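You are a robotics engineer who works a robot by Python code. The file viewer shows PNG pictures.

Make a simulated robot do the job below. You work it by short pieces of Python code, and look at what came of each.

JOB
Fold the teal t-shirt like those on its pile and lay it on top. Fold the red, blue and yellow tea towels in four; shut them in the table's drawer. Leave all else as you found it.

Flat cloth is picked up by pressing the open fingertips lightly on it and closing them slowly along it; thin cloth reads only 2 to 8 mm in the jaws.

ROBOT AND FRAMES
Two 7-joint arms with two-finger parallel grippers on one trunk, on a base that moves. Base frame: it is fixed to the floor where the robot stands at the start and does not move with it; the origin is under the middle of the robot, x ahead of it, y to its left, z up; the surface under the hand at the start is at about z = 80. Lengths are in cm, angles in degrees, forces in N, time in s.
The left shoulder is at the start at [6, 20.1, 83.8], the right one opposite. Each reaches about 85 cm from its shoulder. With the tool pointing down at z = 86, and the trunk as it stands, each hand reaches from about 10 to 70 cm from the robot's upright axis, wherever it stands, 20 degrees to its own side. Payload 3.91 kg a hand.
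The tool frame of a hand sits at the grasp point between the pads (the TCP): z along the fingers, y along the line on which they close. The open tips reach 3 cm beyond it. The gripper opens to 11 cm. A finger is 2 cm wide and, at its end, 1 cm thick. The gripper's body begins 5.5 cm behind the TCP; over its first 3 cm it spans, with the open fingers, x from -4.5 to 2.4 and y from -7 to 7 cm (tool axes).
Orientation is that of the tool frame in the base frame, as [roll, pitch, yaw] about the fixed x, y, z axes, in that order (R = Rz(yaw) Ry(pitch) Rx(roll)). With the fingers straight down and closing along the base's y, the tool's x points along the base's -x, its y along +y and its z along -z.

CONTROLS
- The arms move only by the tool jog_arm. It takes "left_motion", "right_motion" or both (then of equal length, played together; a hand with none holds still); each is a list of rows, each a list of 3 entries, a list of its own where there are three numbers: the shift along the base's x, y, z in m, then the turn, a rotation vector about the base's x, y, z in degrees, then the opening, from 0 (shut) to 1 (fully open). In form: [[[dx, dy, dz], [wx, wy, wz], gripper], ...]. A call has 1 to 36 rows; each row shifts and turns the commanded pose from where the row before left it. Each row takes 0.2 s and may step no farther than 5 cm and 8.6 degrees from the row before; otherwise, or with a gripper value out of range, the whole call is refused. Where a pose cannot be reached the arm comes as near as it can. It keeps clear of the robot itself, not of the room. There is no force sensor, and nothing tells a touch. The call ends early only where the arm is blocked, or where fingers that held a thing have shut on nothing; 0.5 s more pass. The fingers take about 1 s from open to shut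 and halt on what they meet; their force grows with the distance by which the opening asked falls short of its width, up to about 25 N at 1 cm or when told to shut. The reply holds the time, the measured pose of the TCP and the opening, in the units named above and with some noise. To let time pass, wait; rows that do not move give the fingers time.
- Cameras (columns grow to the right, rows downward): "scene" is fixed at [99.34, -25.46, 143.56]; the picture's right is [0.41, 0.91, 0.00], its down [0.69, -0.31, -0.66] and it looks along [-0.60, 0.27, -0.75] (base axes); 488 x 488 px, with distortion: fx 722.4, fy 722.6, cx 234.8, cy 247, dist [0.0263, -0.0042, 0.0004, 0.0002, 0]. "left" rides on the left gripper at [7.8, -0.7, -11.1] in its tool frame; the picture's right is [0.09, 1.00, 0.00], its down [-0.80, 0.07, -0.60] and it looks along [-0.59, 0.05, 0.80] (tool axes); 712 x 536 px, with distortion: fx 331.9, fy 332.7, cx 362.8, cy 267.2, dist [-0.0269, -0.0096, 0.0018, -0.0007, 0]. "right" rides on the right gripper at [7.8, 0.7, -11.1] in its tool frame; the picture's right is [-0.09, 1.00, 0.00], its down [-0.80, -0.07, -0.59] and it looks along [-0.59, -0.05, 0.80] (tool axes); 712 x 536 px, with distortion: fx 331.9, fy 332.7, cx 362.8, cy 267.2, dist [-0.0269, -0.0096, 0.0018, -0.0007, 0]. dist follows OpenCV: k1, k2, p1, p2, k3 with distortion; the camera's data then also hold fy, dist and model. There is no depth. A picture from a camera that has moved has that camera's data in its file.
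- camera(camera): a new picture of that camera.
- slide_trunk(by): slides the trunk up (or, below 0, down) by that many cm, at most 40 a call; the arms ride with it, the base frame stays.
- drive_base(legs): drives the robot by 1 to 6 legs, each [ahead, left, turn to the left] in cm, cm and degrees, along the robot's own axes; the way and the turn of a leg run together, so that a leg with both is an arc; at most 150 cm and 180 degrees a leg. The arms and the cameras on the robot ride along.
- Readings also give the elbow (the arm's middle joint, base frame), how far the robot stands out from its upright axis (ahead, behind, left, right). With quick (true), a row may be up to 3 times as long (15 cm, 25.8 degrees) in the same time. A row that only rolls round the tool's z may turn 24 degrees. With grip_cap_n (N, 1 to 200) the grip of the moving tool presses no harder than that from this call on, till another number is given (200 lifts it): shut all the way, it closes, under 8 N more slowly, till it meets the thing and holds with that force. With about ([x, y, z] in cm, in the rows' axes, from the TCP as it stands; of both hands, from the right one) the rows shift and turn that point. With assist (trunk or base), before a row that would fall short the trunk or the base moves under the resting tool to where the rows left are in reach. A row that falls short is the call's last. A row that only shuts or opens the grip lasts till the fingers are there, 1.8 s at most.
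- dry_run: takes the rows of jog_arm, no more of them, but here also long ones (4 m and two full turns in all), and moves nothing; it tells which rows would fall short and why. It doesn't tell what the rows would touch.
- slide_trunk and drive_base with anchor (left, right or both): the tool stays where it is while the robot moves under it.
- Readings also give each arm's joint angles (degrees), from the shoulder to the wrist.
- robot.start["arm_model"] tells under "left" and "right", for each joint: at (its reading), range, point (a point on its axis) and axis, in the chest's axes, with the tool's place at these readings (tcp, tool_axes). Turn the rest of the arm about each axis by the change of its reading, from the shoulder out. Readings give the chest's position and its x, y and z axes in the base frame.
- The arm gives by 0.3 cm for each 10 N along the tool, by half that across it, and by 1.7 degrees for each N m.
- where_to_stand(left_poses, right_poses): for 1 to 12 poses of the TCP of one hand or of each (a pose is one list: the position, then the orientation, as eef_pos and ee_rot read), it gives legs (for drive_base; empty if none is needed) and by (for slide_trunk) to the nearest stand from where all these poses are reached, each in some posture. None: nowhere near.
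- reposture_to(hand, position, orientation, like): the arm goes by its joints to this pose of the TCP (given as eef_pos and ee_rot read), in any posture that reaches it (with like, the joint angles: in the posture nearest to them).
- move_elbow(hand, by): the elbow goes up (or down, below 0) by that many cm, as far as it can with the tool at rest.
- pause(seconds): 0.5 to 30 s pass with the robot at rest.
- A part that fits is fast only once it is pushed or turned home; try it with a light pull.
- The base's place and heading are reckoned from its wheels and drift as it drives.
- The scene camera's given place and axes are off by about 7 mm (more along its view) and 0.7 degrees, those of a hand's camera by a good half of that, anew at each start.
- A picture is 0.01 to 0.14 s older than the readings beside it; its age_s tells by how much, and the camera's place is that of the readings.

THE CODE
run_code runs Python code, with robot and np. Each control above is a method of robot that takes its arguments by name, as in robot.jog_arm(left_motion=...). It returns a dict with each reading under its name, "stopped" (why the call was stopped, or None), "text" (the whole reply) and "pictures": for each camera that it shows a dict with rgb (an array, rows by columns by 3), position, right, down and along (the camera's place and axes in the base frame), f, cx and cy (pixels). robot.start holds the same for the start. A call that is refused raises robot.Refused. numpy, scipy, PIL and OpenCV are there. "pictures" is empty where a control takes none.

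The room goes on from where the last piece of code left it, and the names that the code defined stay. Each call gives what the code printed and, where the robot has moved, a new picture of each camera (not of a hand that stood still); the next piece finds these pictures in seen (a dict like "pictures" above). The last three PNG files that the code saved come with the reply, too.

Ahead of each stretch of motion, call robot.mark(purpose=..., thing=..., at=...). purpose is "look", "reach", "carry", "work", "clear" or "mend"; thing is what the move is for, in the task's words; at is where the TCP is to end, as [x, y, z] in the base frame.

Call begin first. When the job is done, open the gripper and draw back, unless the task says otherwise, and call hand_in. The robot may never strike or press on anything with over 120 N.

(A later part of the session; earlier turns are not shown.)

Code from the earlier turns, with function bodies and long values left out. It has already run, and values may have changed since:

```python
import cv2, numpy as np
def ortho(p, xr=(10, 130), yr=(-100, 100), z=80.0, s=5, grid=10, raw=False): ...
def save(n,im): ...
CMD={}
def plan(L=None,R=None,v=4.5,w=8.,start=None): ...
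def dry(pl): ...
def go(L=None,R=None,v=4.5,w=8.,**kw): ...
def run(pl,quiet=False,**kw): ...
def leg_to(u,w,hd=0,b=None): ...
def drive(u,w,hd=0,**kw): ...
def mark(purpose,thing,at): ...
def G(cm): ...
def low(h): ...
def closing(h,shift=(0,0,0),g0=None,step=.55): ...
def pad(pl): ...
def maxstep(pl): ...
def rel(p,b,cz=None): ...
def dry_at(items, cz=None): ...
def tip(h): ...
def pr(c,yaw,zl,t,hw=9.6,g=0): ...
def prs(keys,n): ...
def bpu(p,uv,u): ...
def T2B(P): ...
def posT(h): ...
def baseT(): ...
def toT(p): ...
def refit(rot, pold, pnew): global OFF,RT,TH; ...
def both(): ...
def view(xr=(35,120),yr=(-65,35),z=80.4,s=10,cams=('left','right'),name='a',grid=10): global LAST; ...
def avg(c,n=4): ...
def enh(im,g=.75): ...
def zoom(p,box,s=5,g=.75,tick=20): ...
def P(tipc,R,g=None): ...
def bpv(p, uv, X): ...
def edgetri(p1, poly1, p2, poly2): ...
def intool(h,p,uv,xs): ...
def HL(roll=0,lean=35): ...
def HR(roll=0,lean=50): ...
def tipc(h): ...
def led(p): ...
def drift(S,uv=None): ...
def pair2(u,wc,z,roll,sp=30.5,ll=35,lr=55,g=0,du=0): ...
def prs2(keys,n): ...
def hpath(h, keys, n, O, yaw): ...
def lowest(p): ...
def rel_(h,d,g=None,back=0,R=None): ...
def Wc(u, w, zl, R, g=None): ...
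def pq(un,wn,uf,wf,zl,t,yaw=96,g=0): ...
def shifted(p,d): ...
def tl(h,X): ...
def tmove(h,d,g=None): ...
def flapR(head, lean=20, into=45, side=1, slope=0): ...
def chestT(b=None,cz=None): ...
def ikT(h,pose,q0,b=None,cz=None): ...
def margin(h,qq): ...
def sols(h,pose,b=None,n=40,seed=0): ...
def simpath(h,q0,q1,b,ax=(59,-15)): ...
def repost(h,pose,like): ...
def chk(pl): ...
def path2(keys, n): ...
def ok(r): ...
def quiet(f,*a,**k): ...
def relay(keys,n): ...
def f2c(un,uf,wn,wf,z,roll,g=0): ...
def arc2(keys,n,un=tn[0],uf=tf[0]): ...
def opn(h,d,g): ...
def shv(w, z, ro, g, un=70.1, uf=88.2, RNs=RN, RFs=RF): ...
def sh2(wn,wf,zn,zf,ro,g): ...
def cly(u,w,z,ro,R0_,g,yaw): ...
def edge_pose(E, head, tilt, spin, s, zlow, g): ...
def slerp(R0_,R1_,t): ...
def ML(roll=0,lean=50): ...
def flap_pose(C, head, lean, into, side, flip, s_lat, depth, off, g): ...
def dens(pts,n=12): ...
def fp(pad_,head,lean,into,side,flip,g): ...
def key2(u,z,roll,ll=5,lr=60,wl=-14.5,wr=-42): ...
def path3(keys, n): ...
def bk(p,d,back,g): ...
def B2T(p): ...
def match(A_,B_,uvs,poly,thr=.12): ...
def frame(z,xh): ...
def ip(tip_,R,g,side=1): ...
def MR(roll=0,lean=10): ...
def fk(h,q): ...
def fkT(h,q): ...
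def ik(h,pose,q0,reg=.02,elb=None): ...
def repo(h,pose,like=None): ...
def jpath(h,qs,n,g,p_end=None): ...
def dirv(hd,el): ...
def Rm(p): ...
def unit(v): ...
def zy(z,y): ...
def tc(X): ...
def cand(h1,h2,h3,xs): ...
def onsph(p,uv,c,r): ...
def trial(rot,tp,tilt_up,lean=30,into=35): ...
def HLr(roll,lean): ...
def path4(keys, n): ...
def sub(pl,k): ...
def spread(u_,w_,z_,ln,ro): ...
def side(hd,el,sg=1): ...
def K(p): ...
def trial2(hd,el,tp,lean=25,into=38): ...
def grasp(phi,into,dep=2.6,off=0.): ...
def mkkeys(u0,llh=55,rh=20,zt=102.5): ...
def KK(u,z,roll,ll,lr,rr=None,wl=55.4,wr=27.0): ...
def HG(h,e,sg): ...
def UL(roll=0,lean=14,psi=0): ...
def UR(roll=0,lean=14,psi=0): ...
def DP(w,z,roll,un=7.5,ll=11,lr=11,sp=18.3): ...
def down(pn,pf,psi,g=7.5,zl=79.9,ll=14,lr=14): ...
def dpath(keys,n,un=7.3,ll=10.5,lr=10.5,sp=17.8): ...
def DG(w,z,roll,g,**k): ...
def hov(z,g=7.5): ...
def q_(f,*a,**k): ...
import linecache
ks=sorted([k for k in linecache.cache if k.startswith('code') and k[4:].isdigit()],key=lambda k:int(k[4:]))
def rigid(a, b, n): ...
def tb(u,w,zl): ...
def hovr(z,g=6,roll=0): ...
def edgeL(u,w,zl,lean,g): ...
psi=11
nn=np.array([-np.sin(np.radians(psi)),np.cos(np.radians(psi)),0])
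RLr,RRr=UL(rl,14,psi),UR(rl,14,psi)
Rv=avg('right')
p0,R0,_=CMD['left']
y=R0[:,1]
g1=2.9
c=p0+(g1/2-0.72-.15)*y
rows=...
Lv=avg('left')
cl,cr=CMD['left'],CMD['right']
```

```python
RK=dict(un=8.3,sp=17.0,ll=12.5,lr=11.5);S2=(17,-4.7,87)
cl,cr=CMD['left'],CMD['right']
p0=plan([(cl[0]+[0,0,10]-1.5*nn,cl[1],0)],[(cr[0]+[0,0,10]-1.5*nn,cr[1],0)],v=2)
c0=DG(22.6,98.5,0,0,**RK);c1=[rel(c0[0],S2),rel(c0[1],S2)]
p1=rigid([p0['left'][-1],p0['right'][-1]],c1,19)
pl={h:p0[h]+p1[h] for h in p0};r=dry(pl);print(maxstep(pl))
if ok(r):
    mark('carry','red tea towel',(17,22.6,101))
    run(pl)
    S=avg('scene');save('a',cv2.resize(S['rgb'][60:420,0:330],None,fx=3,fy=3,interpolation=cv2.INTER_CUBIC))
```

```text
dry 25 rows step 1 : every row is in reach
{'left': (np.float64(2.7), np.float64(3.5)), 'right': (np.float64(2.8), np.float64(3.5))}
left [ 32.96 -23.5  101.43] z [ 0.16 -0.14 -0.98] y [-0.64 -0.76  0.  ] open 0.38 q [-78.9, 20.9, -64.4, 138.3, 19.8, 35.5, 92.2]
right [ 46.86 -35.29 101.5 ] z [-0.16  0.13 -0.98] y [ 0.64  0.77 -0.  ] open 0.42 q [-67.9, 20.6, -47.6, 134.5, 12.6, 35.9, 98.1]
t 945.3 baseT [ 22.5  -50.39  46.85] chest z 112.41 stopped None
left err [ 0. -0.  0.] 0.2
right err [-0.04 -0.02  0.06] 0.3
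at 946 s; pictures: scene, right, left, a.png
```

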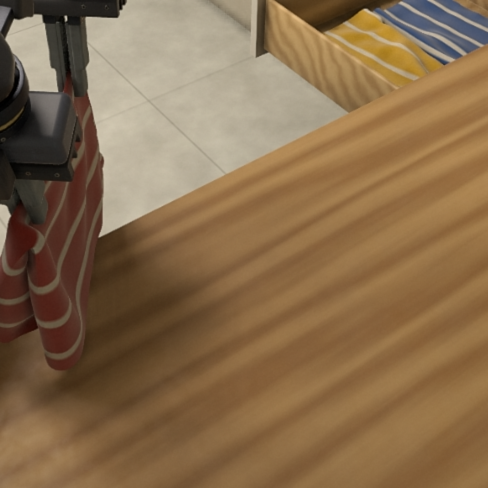

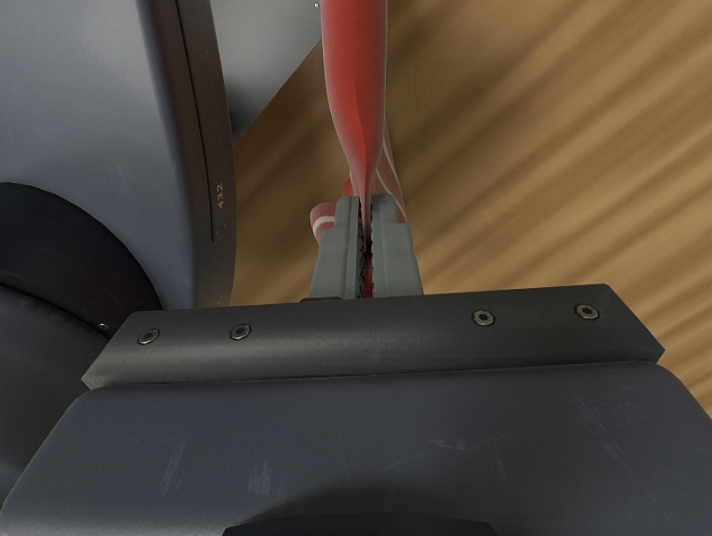

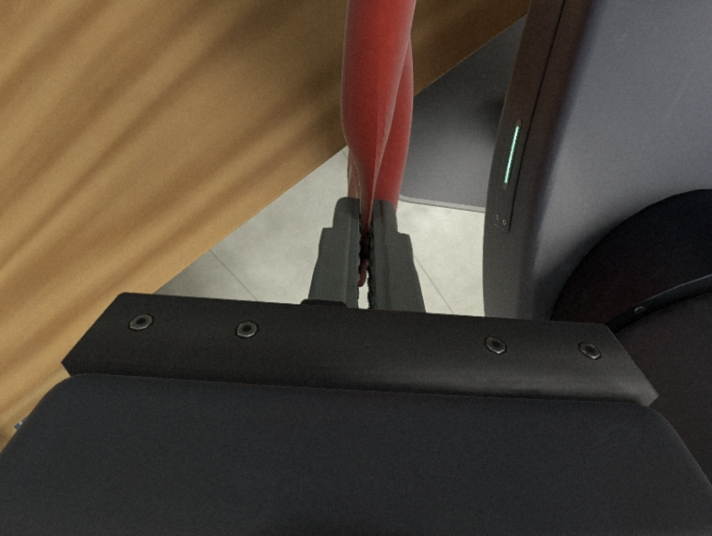

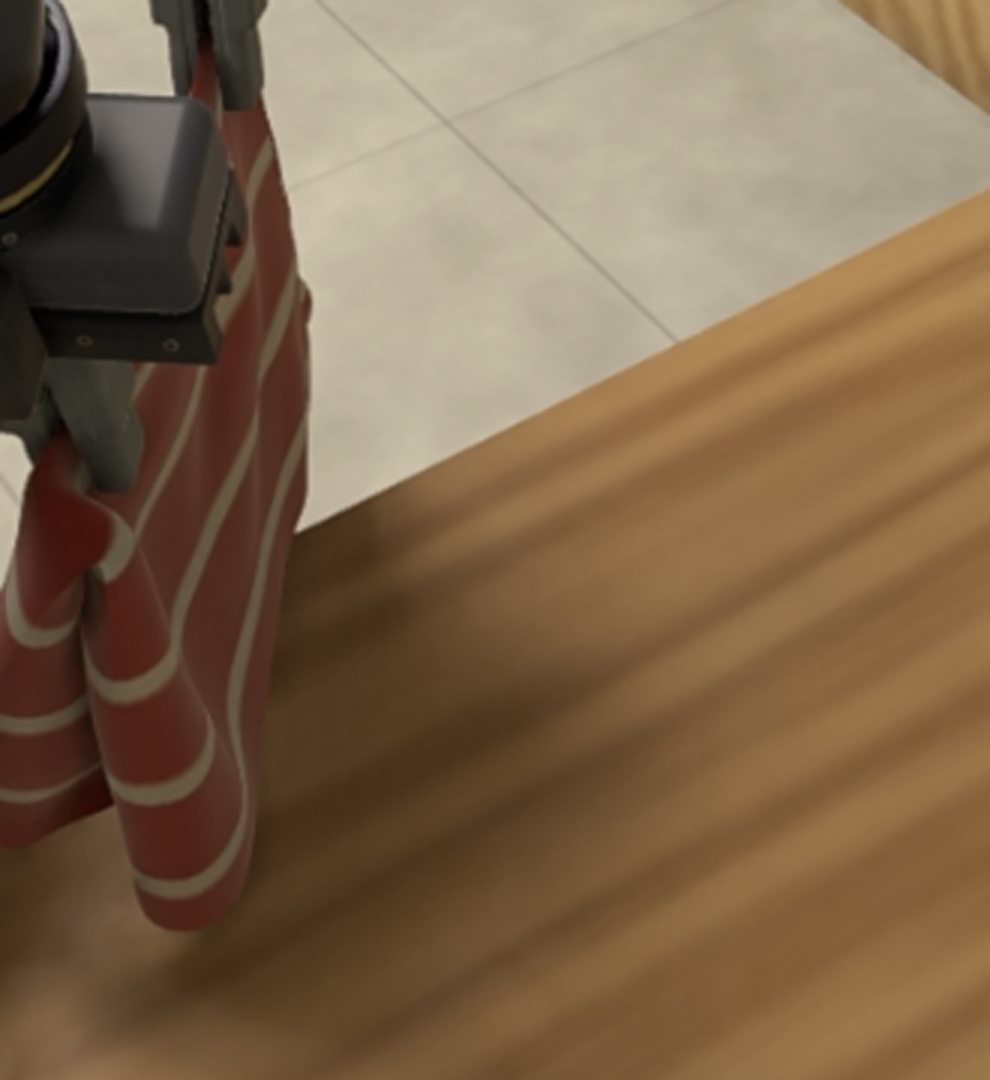

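```python
print(leg_to(*S2))
drive(*S2)
Lv=avg('left');Rv=avg('right')
save('a',ortho(Lv,(-8,42),(15,65),74.3,14,5));save('b',ortho(Rv,(-8,42),(15,65),74.3,14,5))
```

```text
[40.71025281939916, 23.446694526340615, 40.15]
left [  7.6   22.54 101.42] z [ 0.22 -0.01 -0.98] y [-0.01 -1.    0.  ] open 0.38 q [-78.7, 20.9, -64.4, 138.3, 19.7, 35.6, 92.0]
right [ 25.79  22.36 101.45] z [-0.2  -0.   -0.98] y [ 0.01  1.   -0.  ] open 0.42 q [-67.8, 20.7, -47.5, 134.5, 12.8, 35.8, 98.1]
t 948.9 baseT [16.12 -4.98 86.25] chest z 112.41 stopped None
at 951 s; pictures: scene, right, left, a.png, b.png
```

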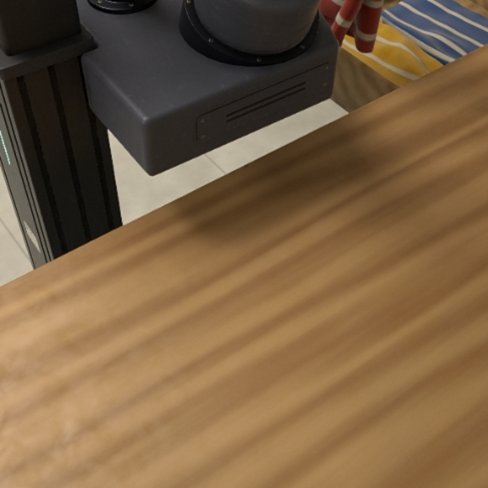

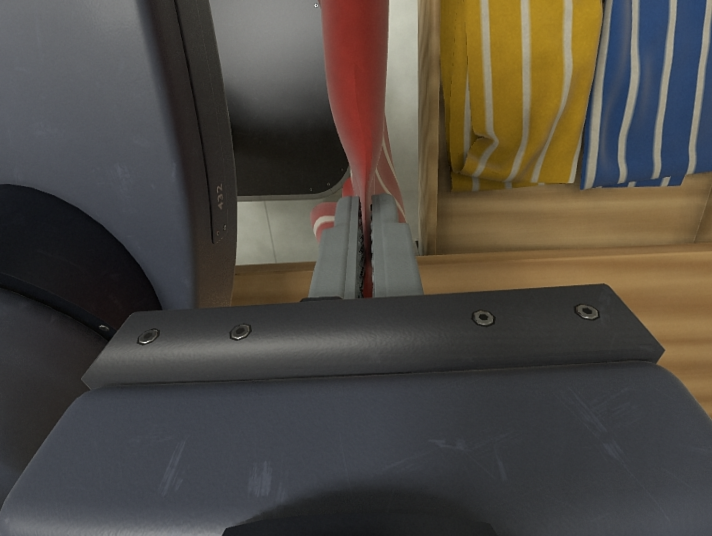

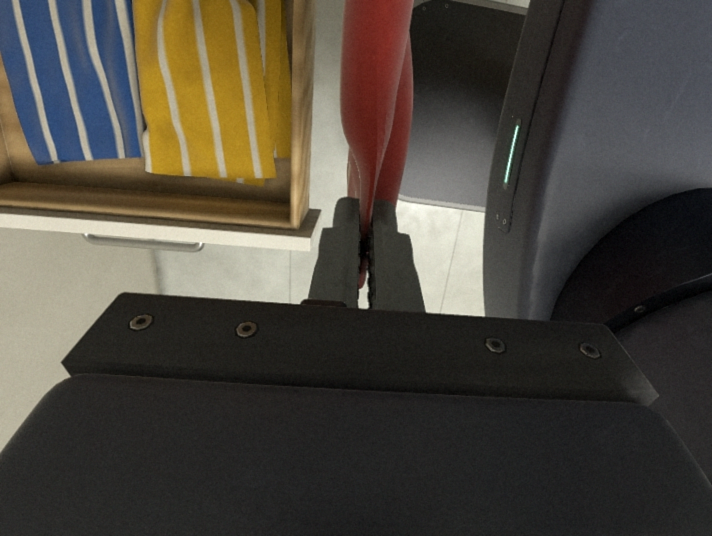

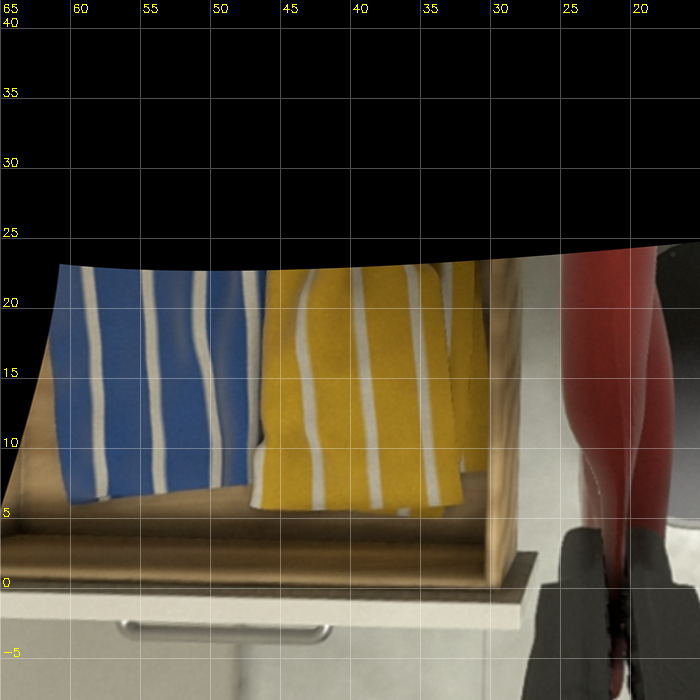

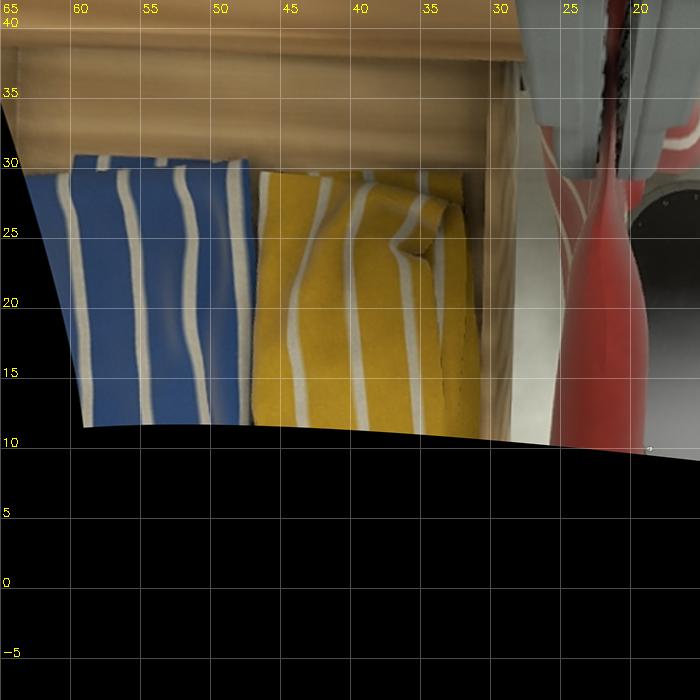

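```python
k1=[(22.45,98.5,0),(23.0,90.5,-5),(23.6,83.3,-16)]
k2=[(23.6,83.3,-16),(27.9,81.5,-22),(32.9,78.8,-26),(37.9,76.4,-28),(42.4,74.5,-28)]
k3=[(42.4,74.5,-28),(45.2,73.2,-28),(47.2,70.6,-28),(48.2,68.2,-28)]
p1=dpath(k1,8,**RK);p2=dpath(k2,12,**RK);p3=dpath(k3,8,**RK)
r=dry({h:p1[h]+p2[h]+p3[h] for h in p1})
if ok(r):
    mark('carry','red tea towel',(17,49.5,71))
    run(p1,quiet=True)
    Lv=avg('left',2);Rv=avg('right',2);save('a',np.hstack([Lv['rgb'][:330,150:550],Rv['rgb'][:330,200:600]]))
```

```text
dry 28 rows step 1 : every row is in reach
at 955 s; pictures: scene, right, left, a.png
```

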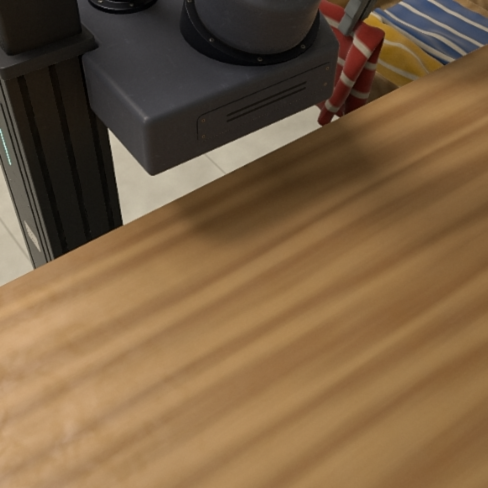

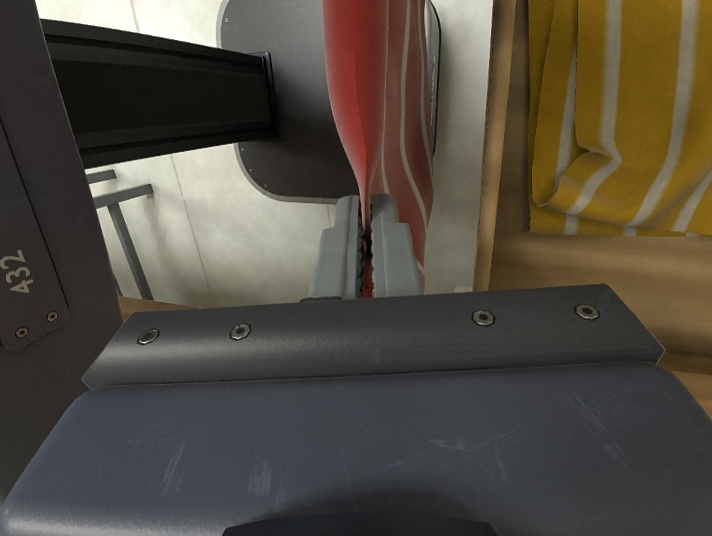

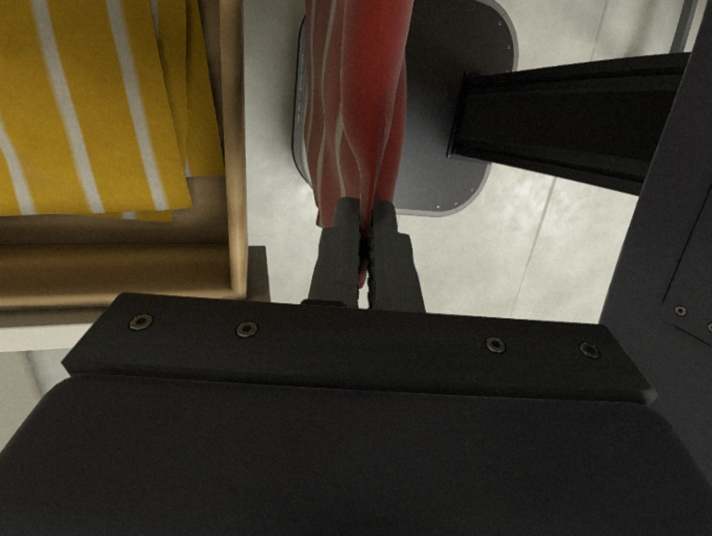

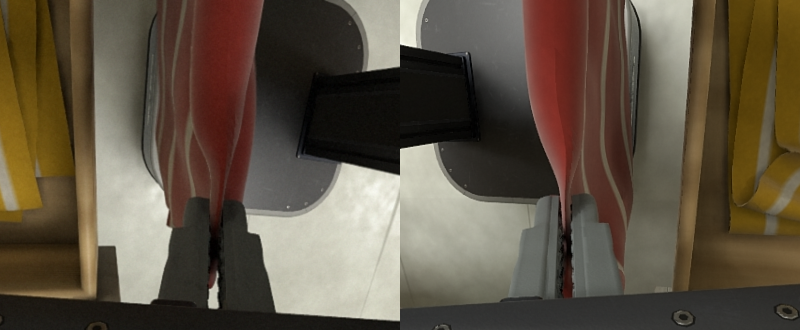

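```python
run({h:p2[h]+p3[h][:2] for h in p2},quiet=True)
S=avg('scene',4)
save('a',cv2.resize(S['rgb'][0:140,300:488],None,fx=5,fy=5,interpolation=cv2.INTER_CUBIC))
```

```text
at 958 s; pictures: scene, right, left, a.png
```

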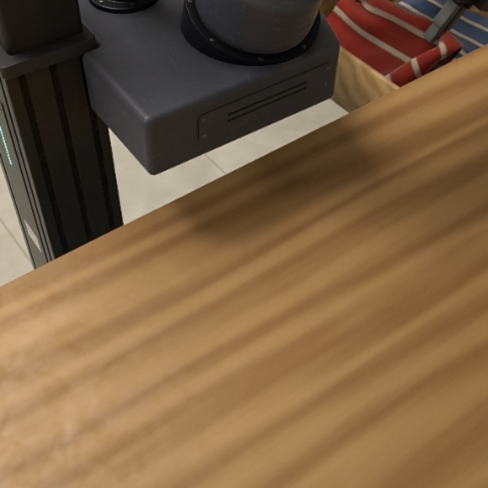

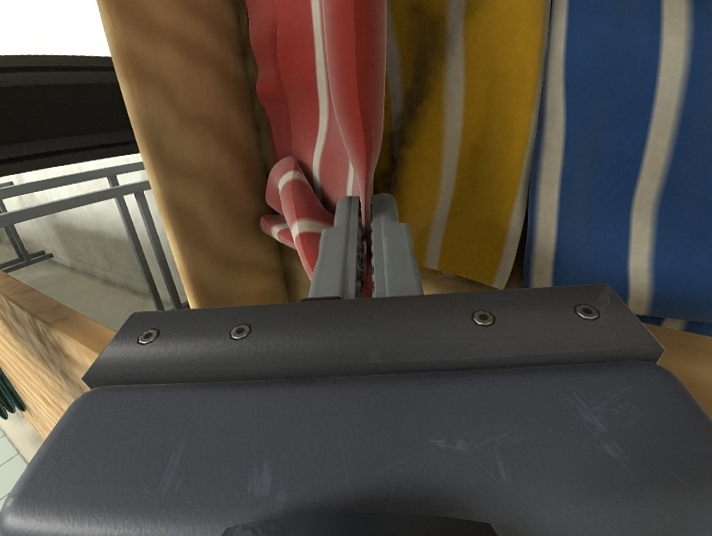

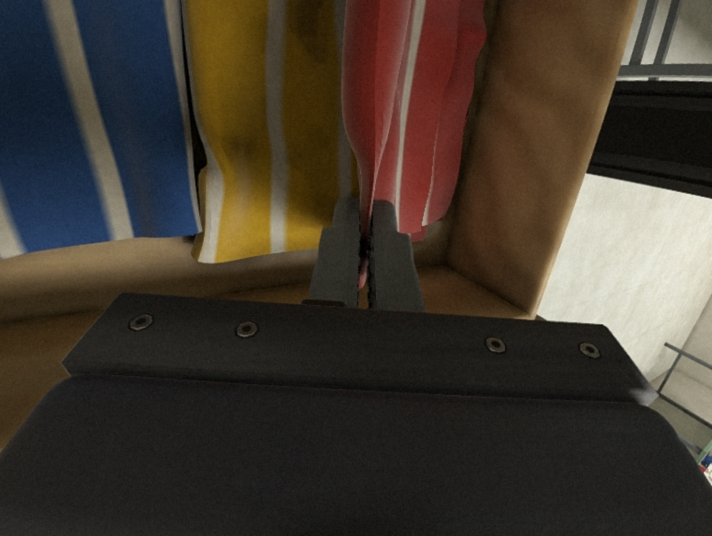

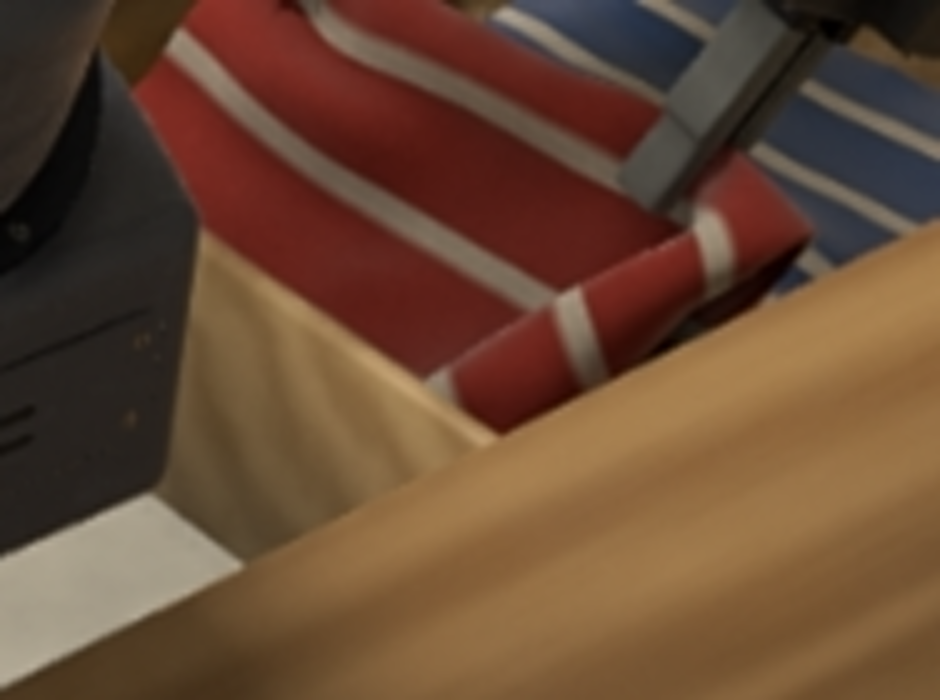

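```python
run({h:p3[h][2:] for h in p3})
Lv=avg('left');Rv=avg('right')
save('a',enh(ortho(Lv,(-3,22),(26,56),66.8,24,5)));save('b',enh(ortho(Rv,(12,37),(26,56),66.8,24,5)))
```

```text
left [ 7.67 49.56 70.74] z [ 0.22 -0.46 -0.86] y [ 0.   -0.88  0.47] open 0.38 q [-5.6, 97.9, -33.9, 37.0, 31.5, 76.8, 87.3]
right [25.94 49.59 70.79] z [-0.2  -0.46 -0.87] y [ 0.    0.88 -0.47] open 0.42 q [-6.7, 104.7, -28.0, 21.6, 22.6, 84.1, 92.8]
t 960.2 baseT [16.12 -4.97 86.25] chest z 112.41 stopped None
left err [ 0.02 -0.02 -0.05] 0.2
right err [ 0.04  0.01 -0.01] 0.2
at 961 s; pictures: scene, right, left, a.png, b.png
```

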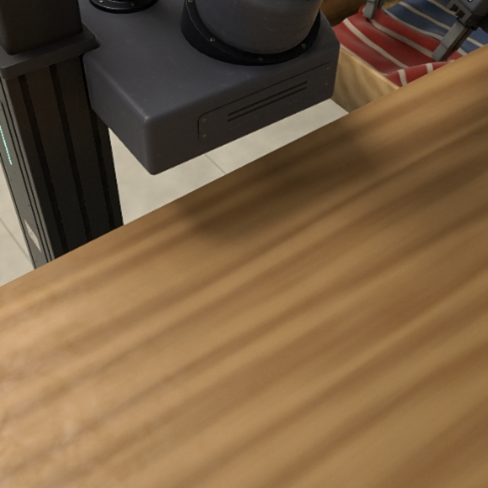

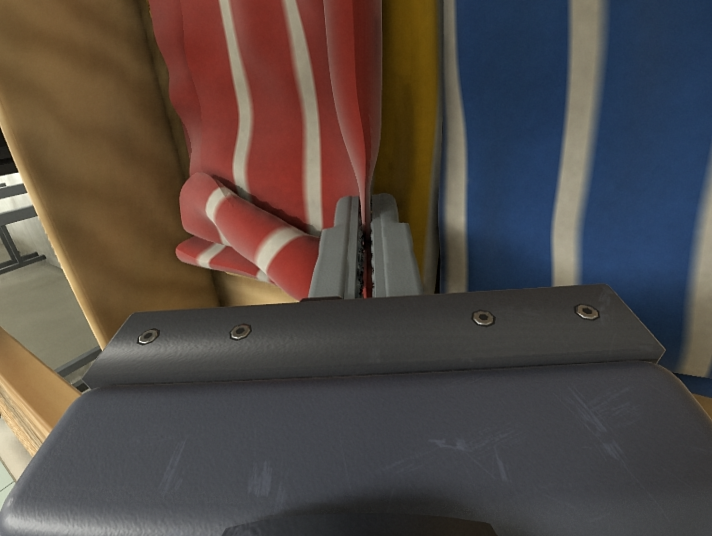

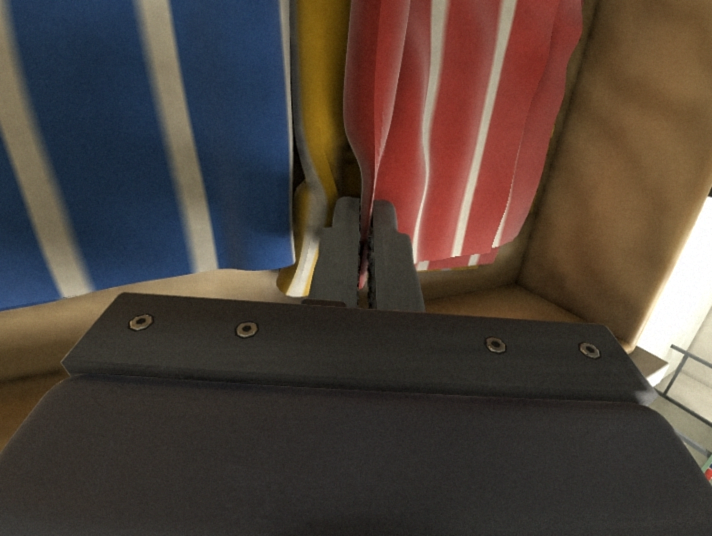

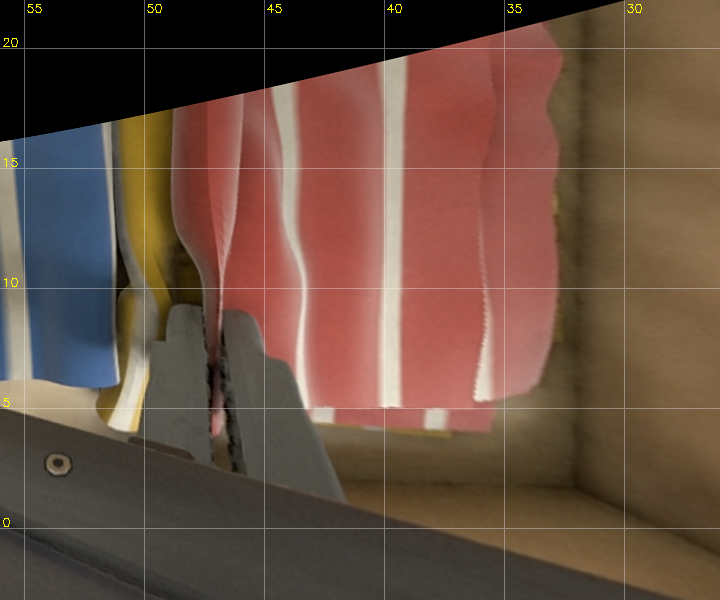

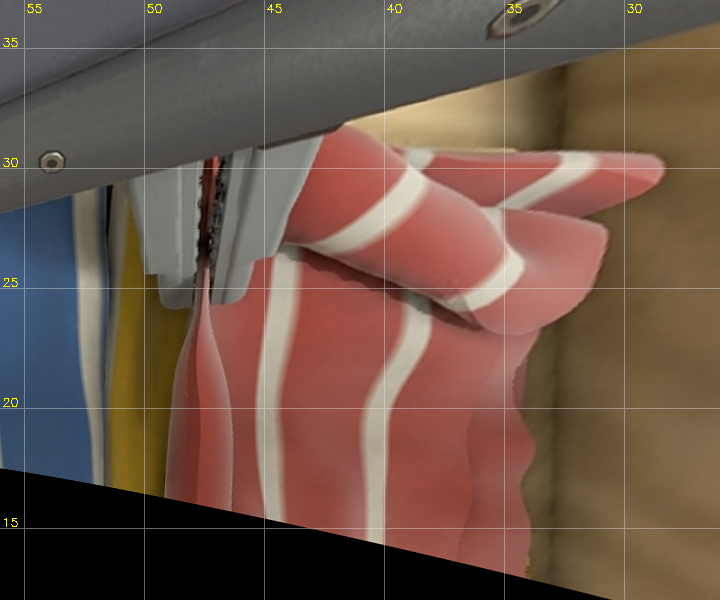

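```python
mark('clear','red tea towel',(17,46,85))
ks_=[DG(48.2,68.2,-28,2.6,**RK),DG(50.4,69.2,-22,3,**RK),DG(52,71.2,-15,3,**RK),DG(51.5,76,-6,3,**RK),DG(45,82,0,3,**RK)]
pl=plan([k[0] for k in ks_],[k[1] for k in ks_],v=[1,1.2,1.6,3,4]);r=dry(pl)
if ok(r):
    run(pl)
    Lv=avg('left');Rv=avg('right');S=avg('scene',4)
    save('a',enh(ortho(Lv,(-3,37),(25,63),67,18,5)));save('b',enh(ortho(Rv,(-3,37),(25,63),67,18,5)))
    save('c',cv2.resize(S['rgb'][0:140,300:488],None,fx=5,fy=5,interpolation=cv2.INTER_CUBIC))
```

```text
dry 10 rows step 1 : every row is in reach
left [ 7.66 45.03 84.88] z [ 0.22 -0.   -0.98] y [ 0. -1.  0.] open 3.01 q [-24.5, 61.3, -32.1, 95.5, 38.6, 33.7, 67.5]
right [25.89 44.89 84.97] z [-0.2   0.   -0.98] y [0. 1. 0.] open 3.01 q [-25.4, 63.0, -25.2, 90.4, 25.5, 34.1, 77.6]
t 964.4 baseT [16.12 -4.97 86.25] chest z 112.33 stopped None
left err [ 0.01  0.03 -0.05] 0.2
right err [-0.01 -0.11  0.03] 0.1
at 964 s; pictures: scene, right, left, a.png, b.png, c.png
```

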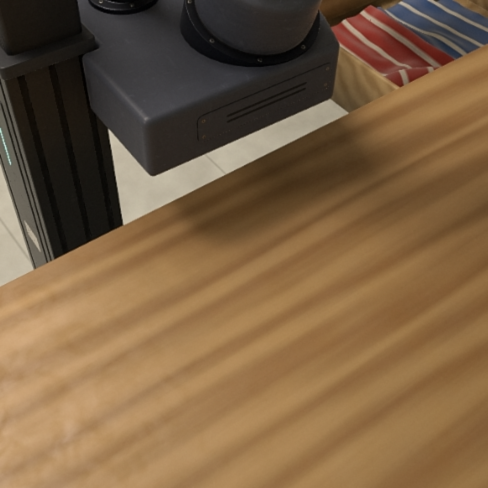

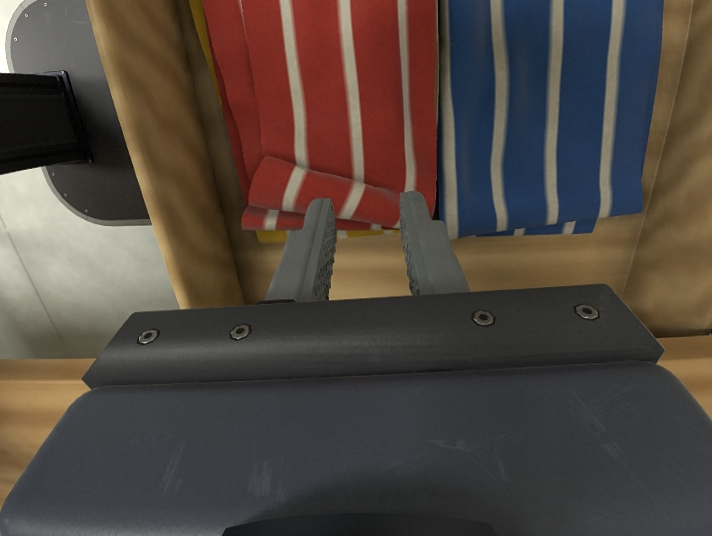

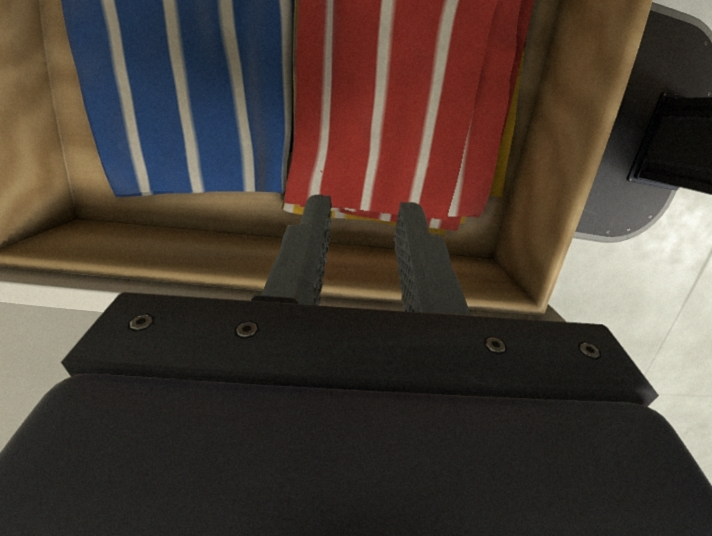

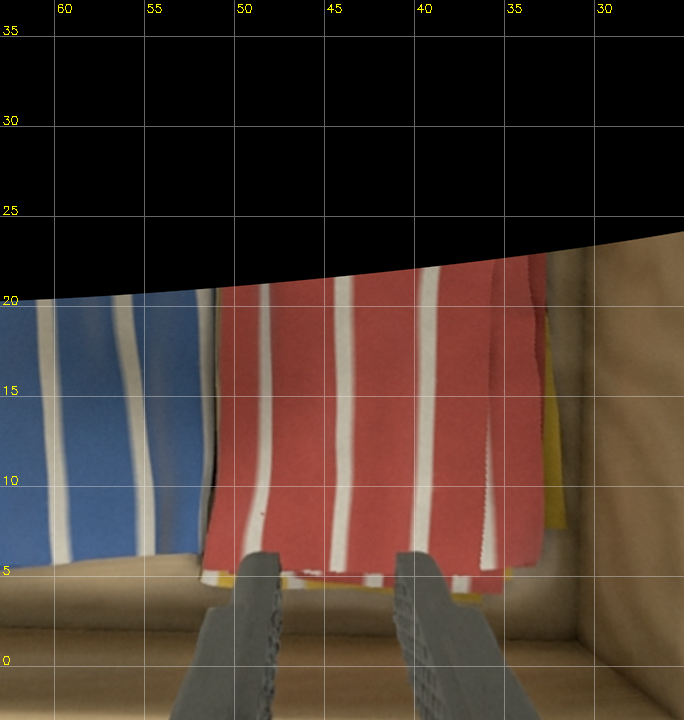

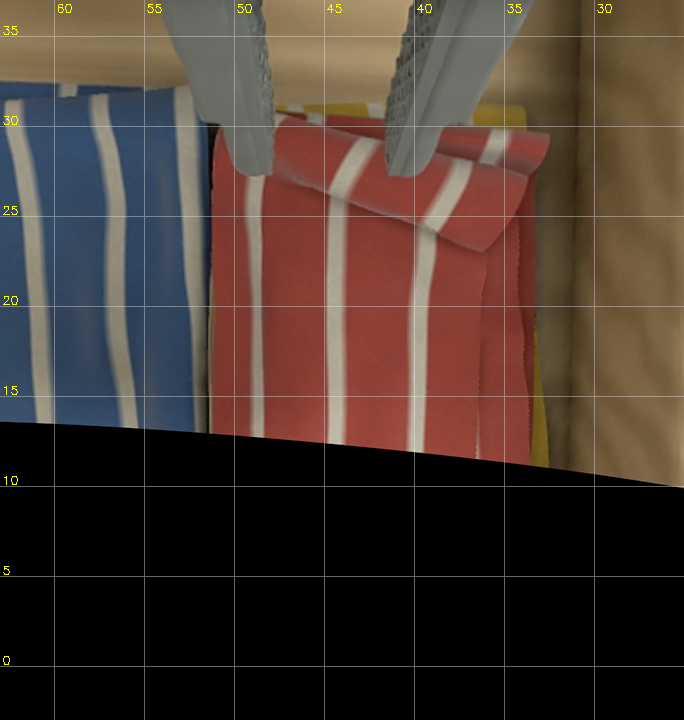

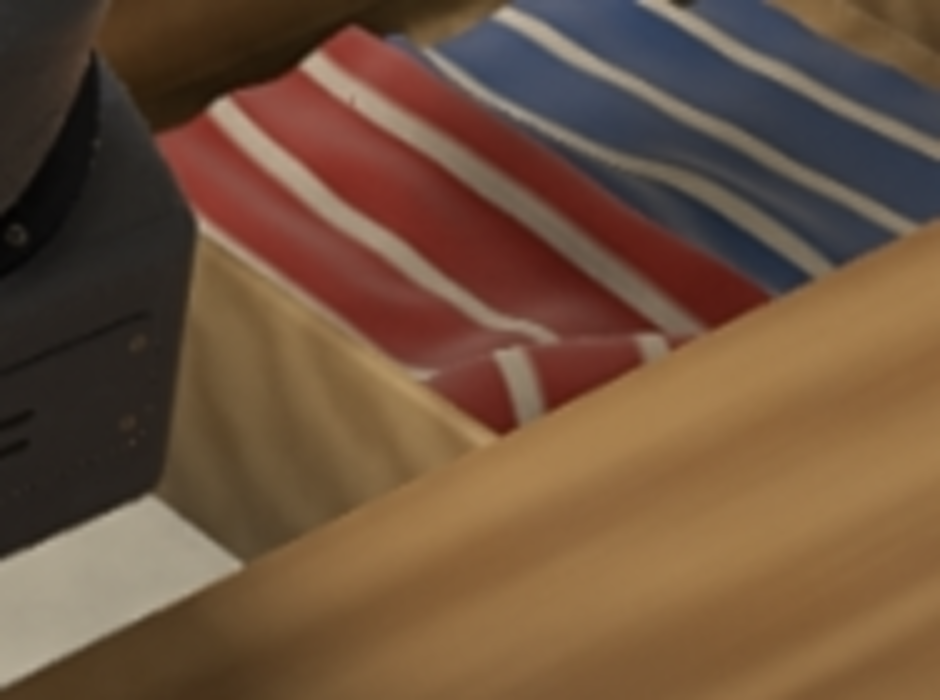

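```python
def tb2(u,w,zl,lean):
    R=UR(-11,lean);return P((u,w,zl+abs(R[2,0])+abs(R[2,1])),R,0)
Lw=[edgeL(8.6,42.5,71,14,4.5),edgeL(8.8,41.5,67.2,14,4.5),edgeL(8.8,41.5,65.85,14,4.5)]
Rw=[tb2(25,40.5,72.5,10),tb2(25,39,68.7,8),tb2(25,39,66.8,8)]
pA=plan(Lw,Rw,v=[3.5,2,.7])
pB={'right':[list(tb2(25+4.3*t,39-.5*t,66.8+.3*t,8-11*t)) for t in np.linspace(0,1,7)[1:]]}
r=dry({'left':pA['left']+[pA['left'][-1]]*6,'right':pA['right']+pB['right']})
for x in (pA['right'][-1],pB['right'][-1]): print(np.round([x[0]+x[1]@np.array([a,b,c]) for a,b,c in[(-4.5,-7,-5.5),(-4.5,7,-5.5),(-4.5,0,-11),(9.8,0,-10.5)]],1).tolist())
if ok(r):
    mark('mend','red tea towel',pB['right'][-1][0])
    run(pA);print(low('left'),low('right'))
    R1=avg('right',3);save('a',zoom(R1,(170,40,520,310),3,g=.6))
```

```text
dry 16 rows step 1 : every row is in reach
[[30.6, 33.6, 76.1], [30.6, 47.4, 73.4], [31.4, 41.5, 80.1], [17.2, 41.8, 81.6]]
[[33.3, 33.3, 77.2], [33.3, 47.0, 74.6], [33.1, 41.2, 81.3], [18.8, 41.0, 80.1]]
left [ 9.03 41.49 69.16] z [ 0.24  0.   -0.97] y [ 0. -1. -0.] open 4.51 q [-8.3, 79.9, -16.2, 89.8, 44.7, 14.1, 55.0]
right [25.4  39.51 70.1 ] z [-0.14 -0.19 -0.97] y [-0.    0.98 -0.19] open 0.0 q [-20.0, 84.7, -23.2, 80.8, 26.6, 32.9, 79.5]
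t 967.5 baseT [16.12 -4.97 86.25] chest z 112.34 stopped None
left err [-0.02 -0.01  0.16] 0.2
right err [-0.02 -0.06  0.06] 0.2
66.01 67.05
at 967 s; pictures: scene, right, left, a.png
```

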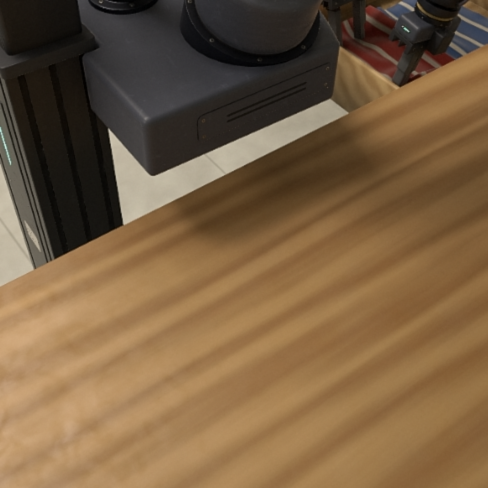

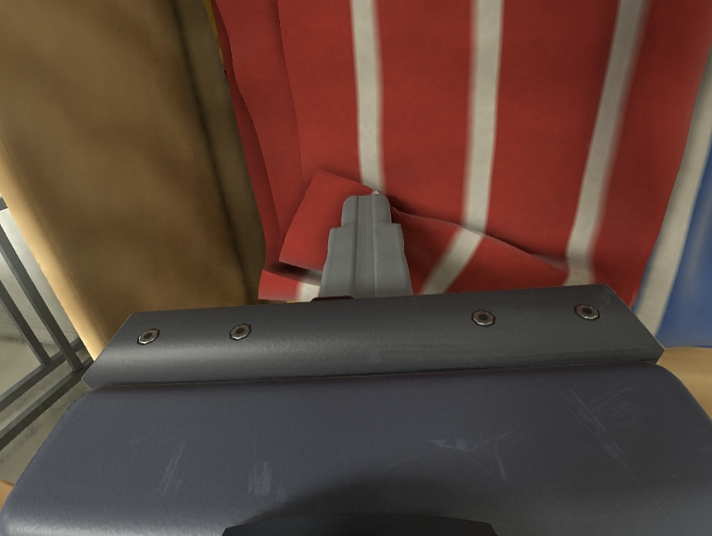

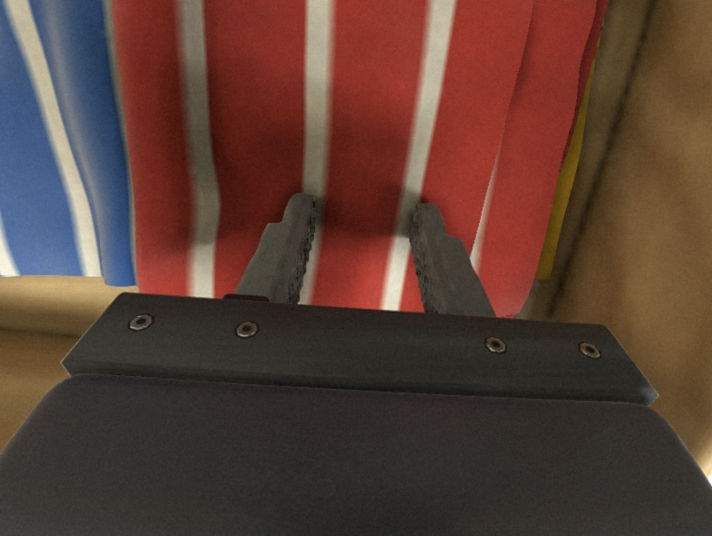

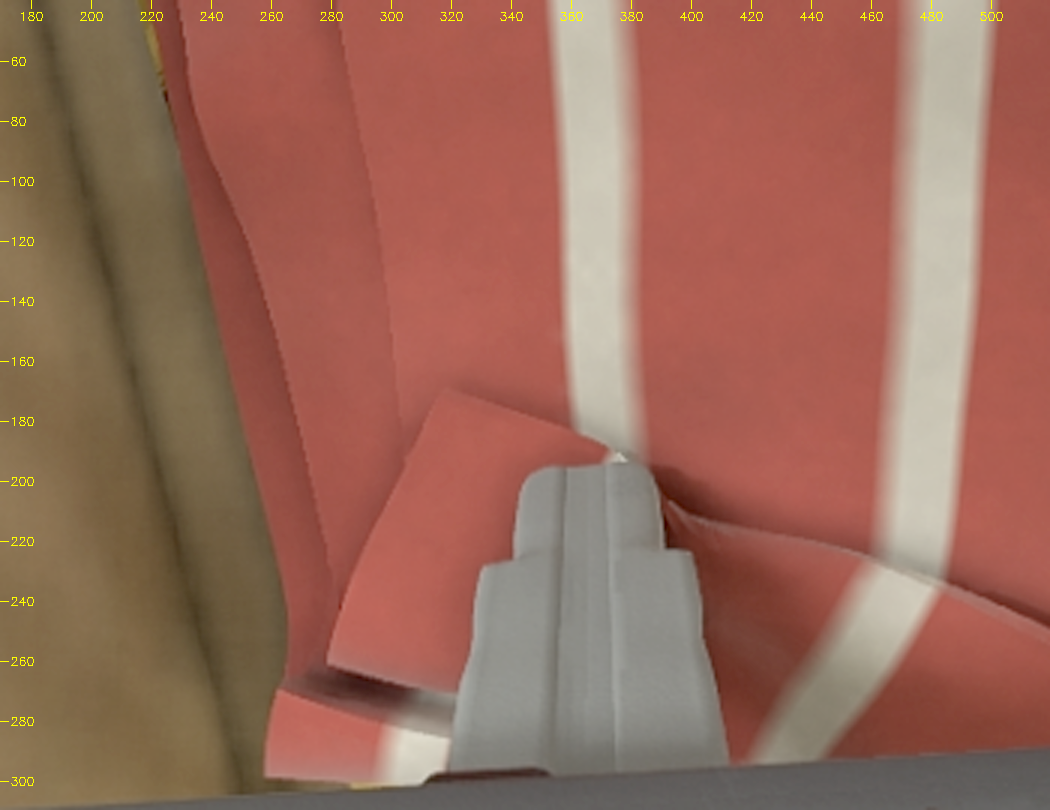

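```python
run(pB);print(low('right'))
R1=avg('right',3);save('a',zoom(R1,(170,40,520,310),3,g=.6))
```

```text
left [ 9.03 41.49 69.16] z [ 0.24  0.   -0.97] y [ 0. -1. -0.] open 4.51 q [-8.3, 79.9, -16.2, 89.8, 44.7, 14.1, 55.0]
right [29.24 39.07 70.43] z [ 0.05 -0.19 -0.98] y [-0.    0.98 -0.19] open 0.0 q [-26.2, 86.6, -31.3, 82.6, 23.6, 33.4, 84.7]
t 969.1 baseT [16.12 -4.97 86.25] chest z 112.34 stopped None
right err [ 0.09 -0.    0.15] 0.2
67.44
at 969 s; pictures: scene, right, a.png
```

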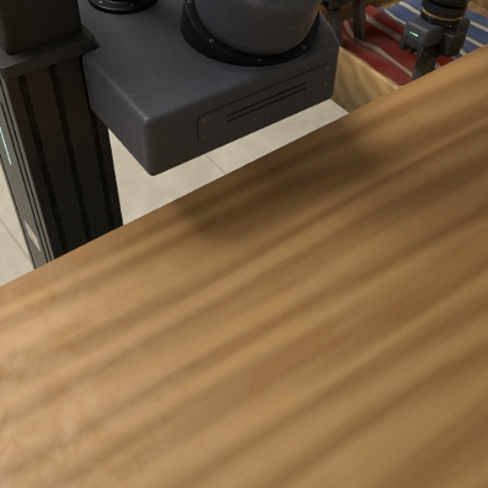

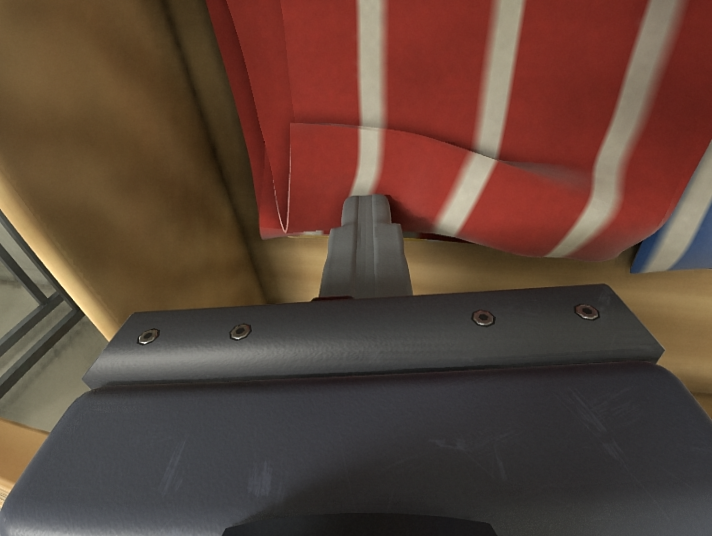

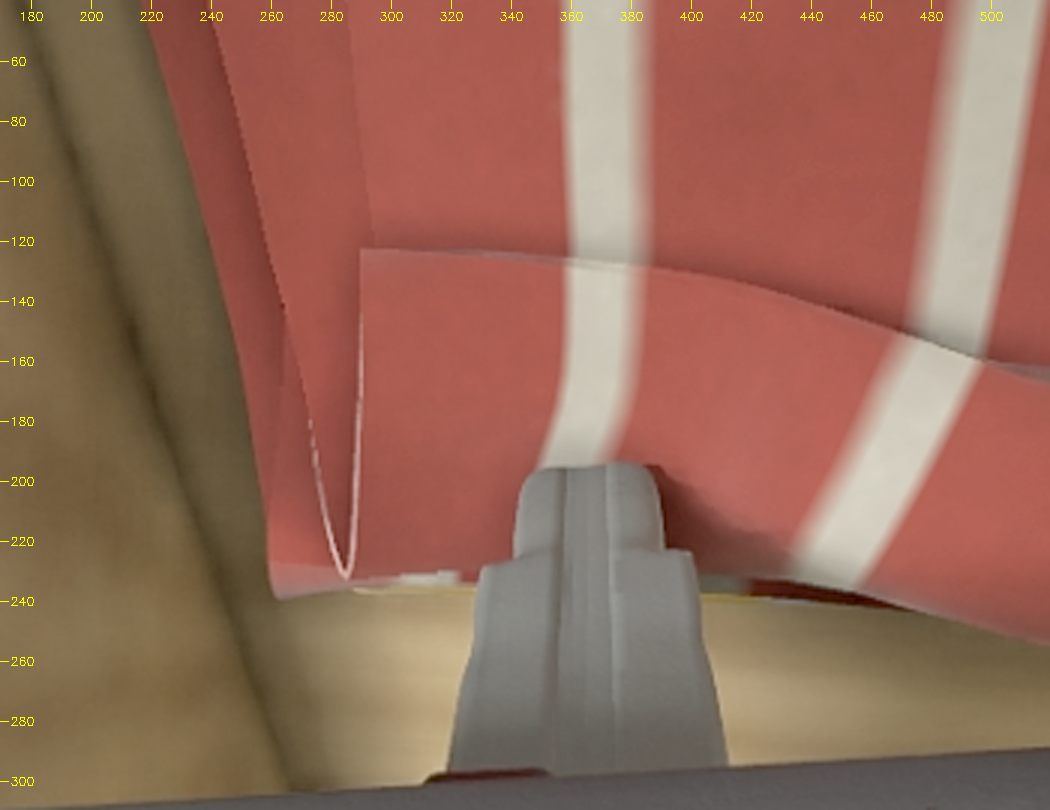

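```python
mark('clear','red tea towel',(18,47,88))
cl,cr=CMD['left'],CMD['right']
e=DG(48,85,0,4,un=6.5,sp=20.5,ll=14,lr=10)
pl=plan([(cl[0]+[0,0,3],cl[1],G(4.5)),e[0]],[(cr[0]+[0,0.3,4],cr[1],0),e[1]],v=[1.5,4]);r=dry(pl)
if ok(r):
    run(pl)
    Lv=avg('left');Rv=avg('right');S=avg('scene',4)
    save('b',enh(ortho(Rv,(5,40),(25,77),67,16,5)))
    save('c',cv2.resize(S['rgb'][0:140,300:488],None,fx=5,fy=5,interpolation=cv2.INTER_CUBIC))
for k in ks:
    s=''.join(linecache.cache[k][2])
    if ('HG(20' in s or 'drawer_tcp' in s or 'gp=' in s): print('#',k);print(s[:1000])
```

```text
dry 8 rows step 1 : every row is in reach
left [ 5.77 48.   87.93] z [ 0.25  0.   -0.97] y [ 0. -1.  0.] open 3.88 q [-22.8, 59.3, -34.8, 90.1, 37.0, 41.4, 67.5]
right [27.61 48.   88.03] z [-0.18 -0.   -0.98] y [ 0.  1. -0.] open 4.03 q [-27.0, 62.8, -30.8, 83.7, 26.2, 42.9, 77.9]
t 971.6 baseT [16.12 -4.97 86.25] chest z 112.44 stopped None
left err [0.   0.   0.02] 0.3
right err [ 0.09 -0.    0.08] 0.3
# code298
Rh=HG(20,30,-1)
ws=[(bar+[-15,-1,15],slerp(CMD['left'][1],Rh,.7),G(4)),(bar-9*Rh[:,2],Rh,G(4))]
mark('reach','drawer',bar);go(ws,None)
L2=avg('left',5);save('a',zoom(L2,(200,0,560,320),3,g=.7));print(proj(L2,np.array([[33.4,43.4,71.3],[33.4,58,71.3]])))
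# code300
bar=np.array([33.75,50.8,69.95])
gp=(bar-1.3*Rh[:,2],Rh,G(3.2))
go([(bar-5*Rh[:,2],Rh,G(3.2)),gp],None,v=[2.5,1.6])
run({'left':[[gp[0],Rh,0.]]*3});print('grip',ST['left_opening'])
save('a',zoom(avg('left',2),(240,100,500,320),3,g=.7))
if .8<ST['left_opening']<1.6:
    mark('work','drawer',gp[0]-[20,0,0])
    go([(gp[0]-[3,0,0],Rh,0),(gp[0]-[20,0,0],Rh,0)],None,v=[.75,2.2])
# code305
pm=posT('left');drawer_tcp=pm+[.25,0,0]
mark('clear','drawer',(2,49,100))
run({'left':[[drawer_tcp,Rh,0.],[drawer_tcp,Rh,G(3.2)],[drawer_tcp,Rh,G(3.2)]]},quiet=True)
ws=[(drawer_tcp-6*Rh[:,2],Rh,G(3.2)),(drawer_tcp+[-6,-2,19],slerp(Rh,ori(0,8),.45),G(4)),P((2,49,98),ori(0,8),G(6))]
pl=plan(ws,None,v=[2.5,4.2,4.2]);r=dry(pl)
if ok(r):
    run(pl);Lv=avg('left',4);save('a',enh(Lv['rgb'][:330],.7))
at 972 s; pictures: scene, right, left, b.png, c.png
```

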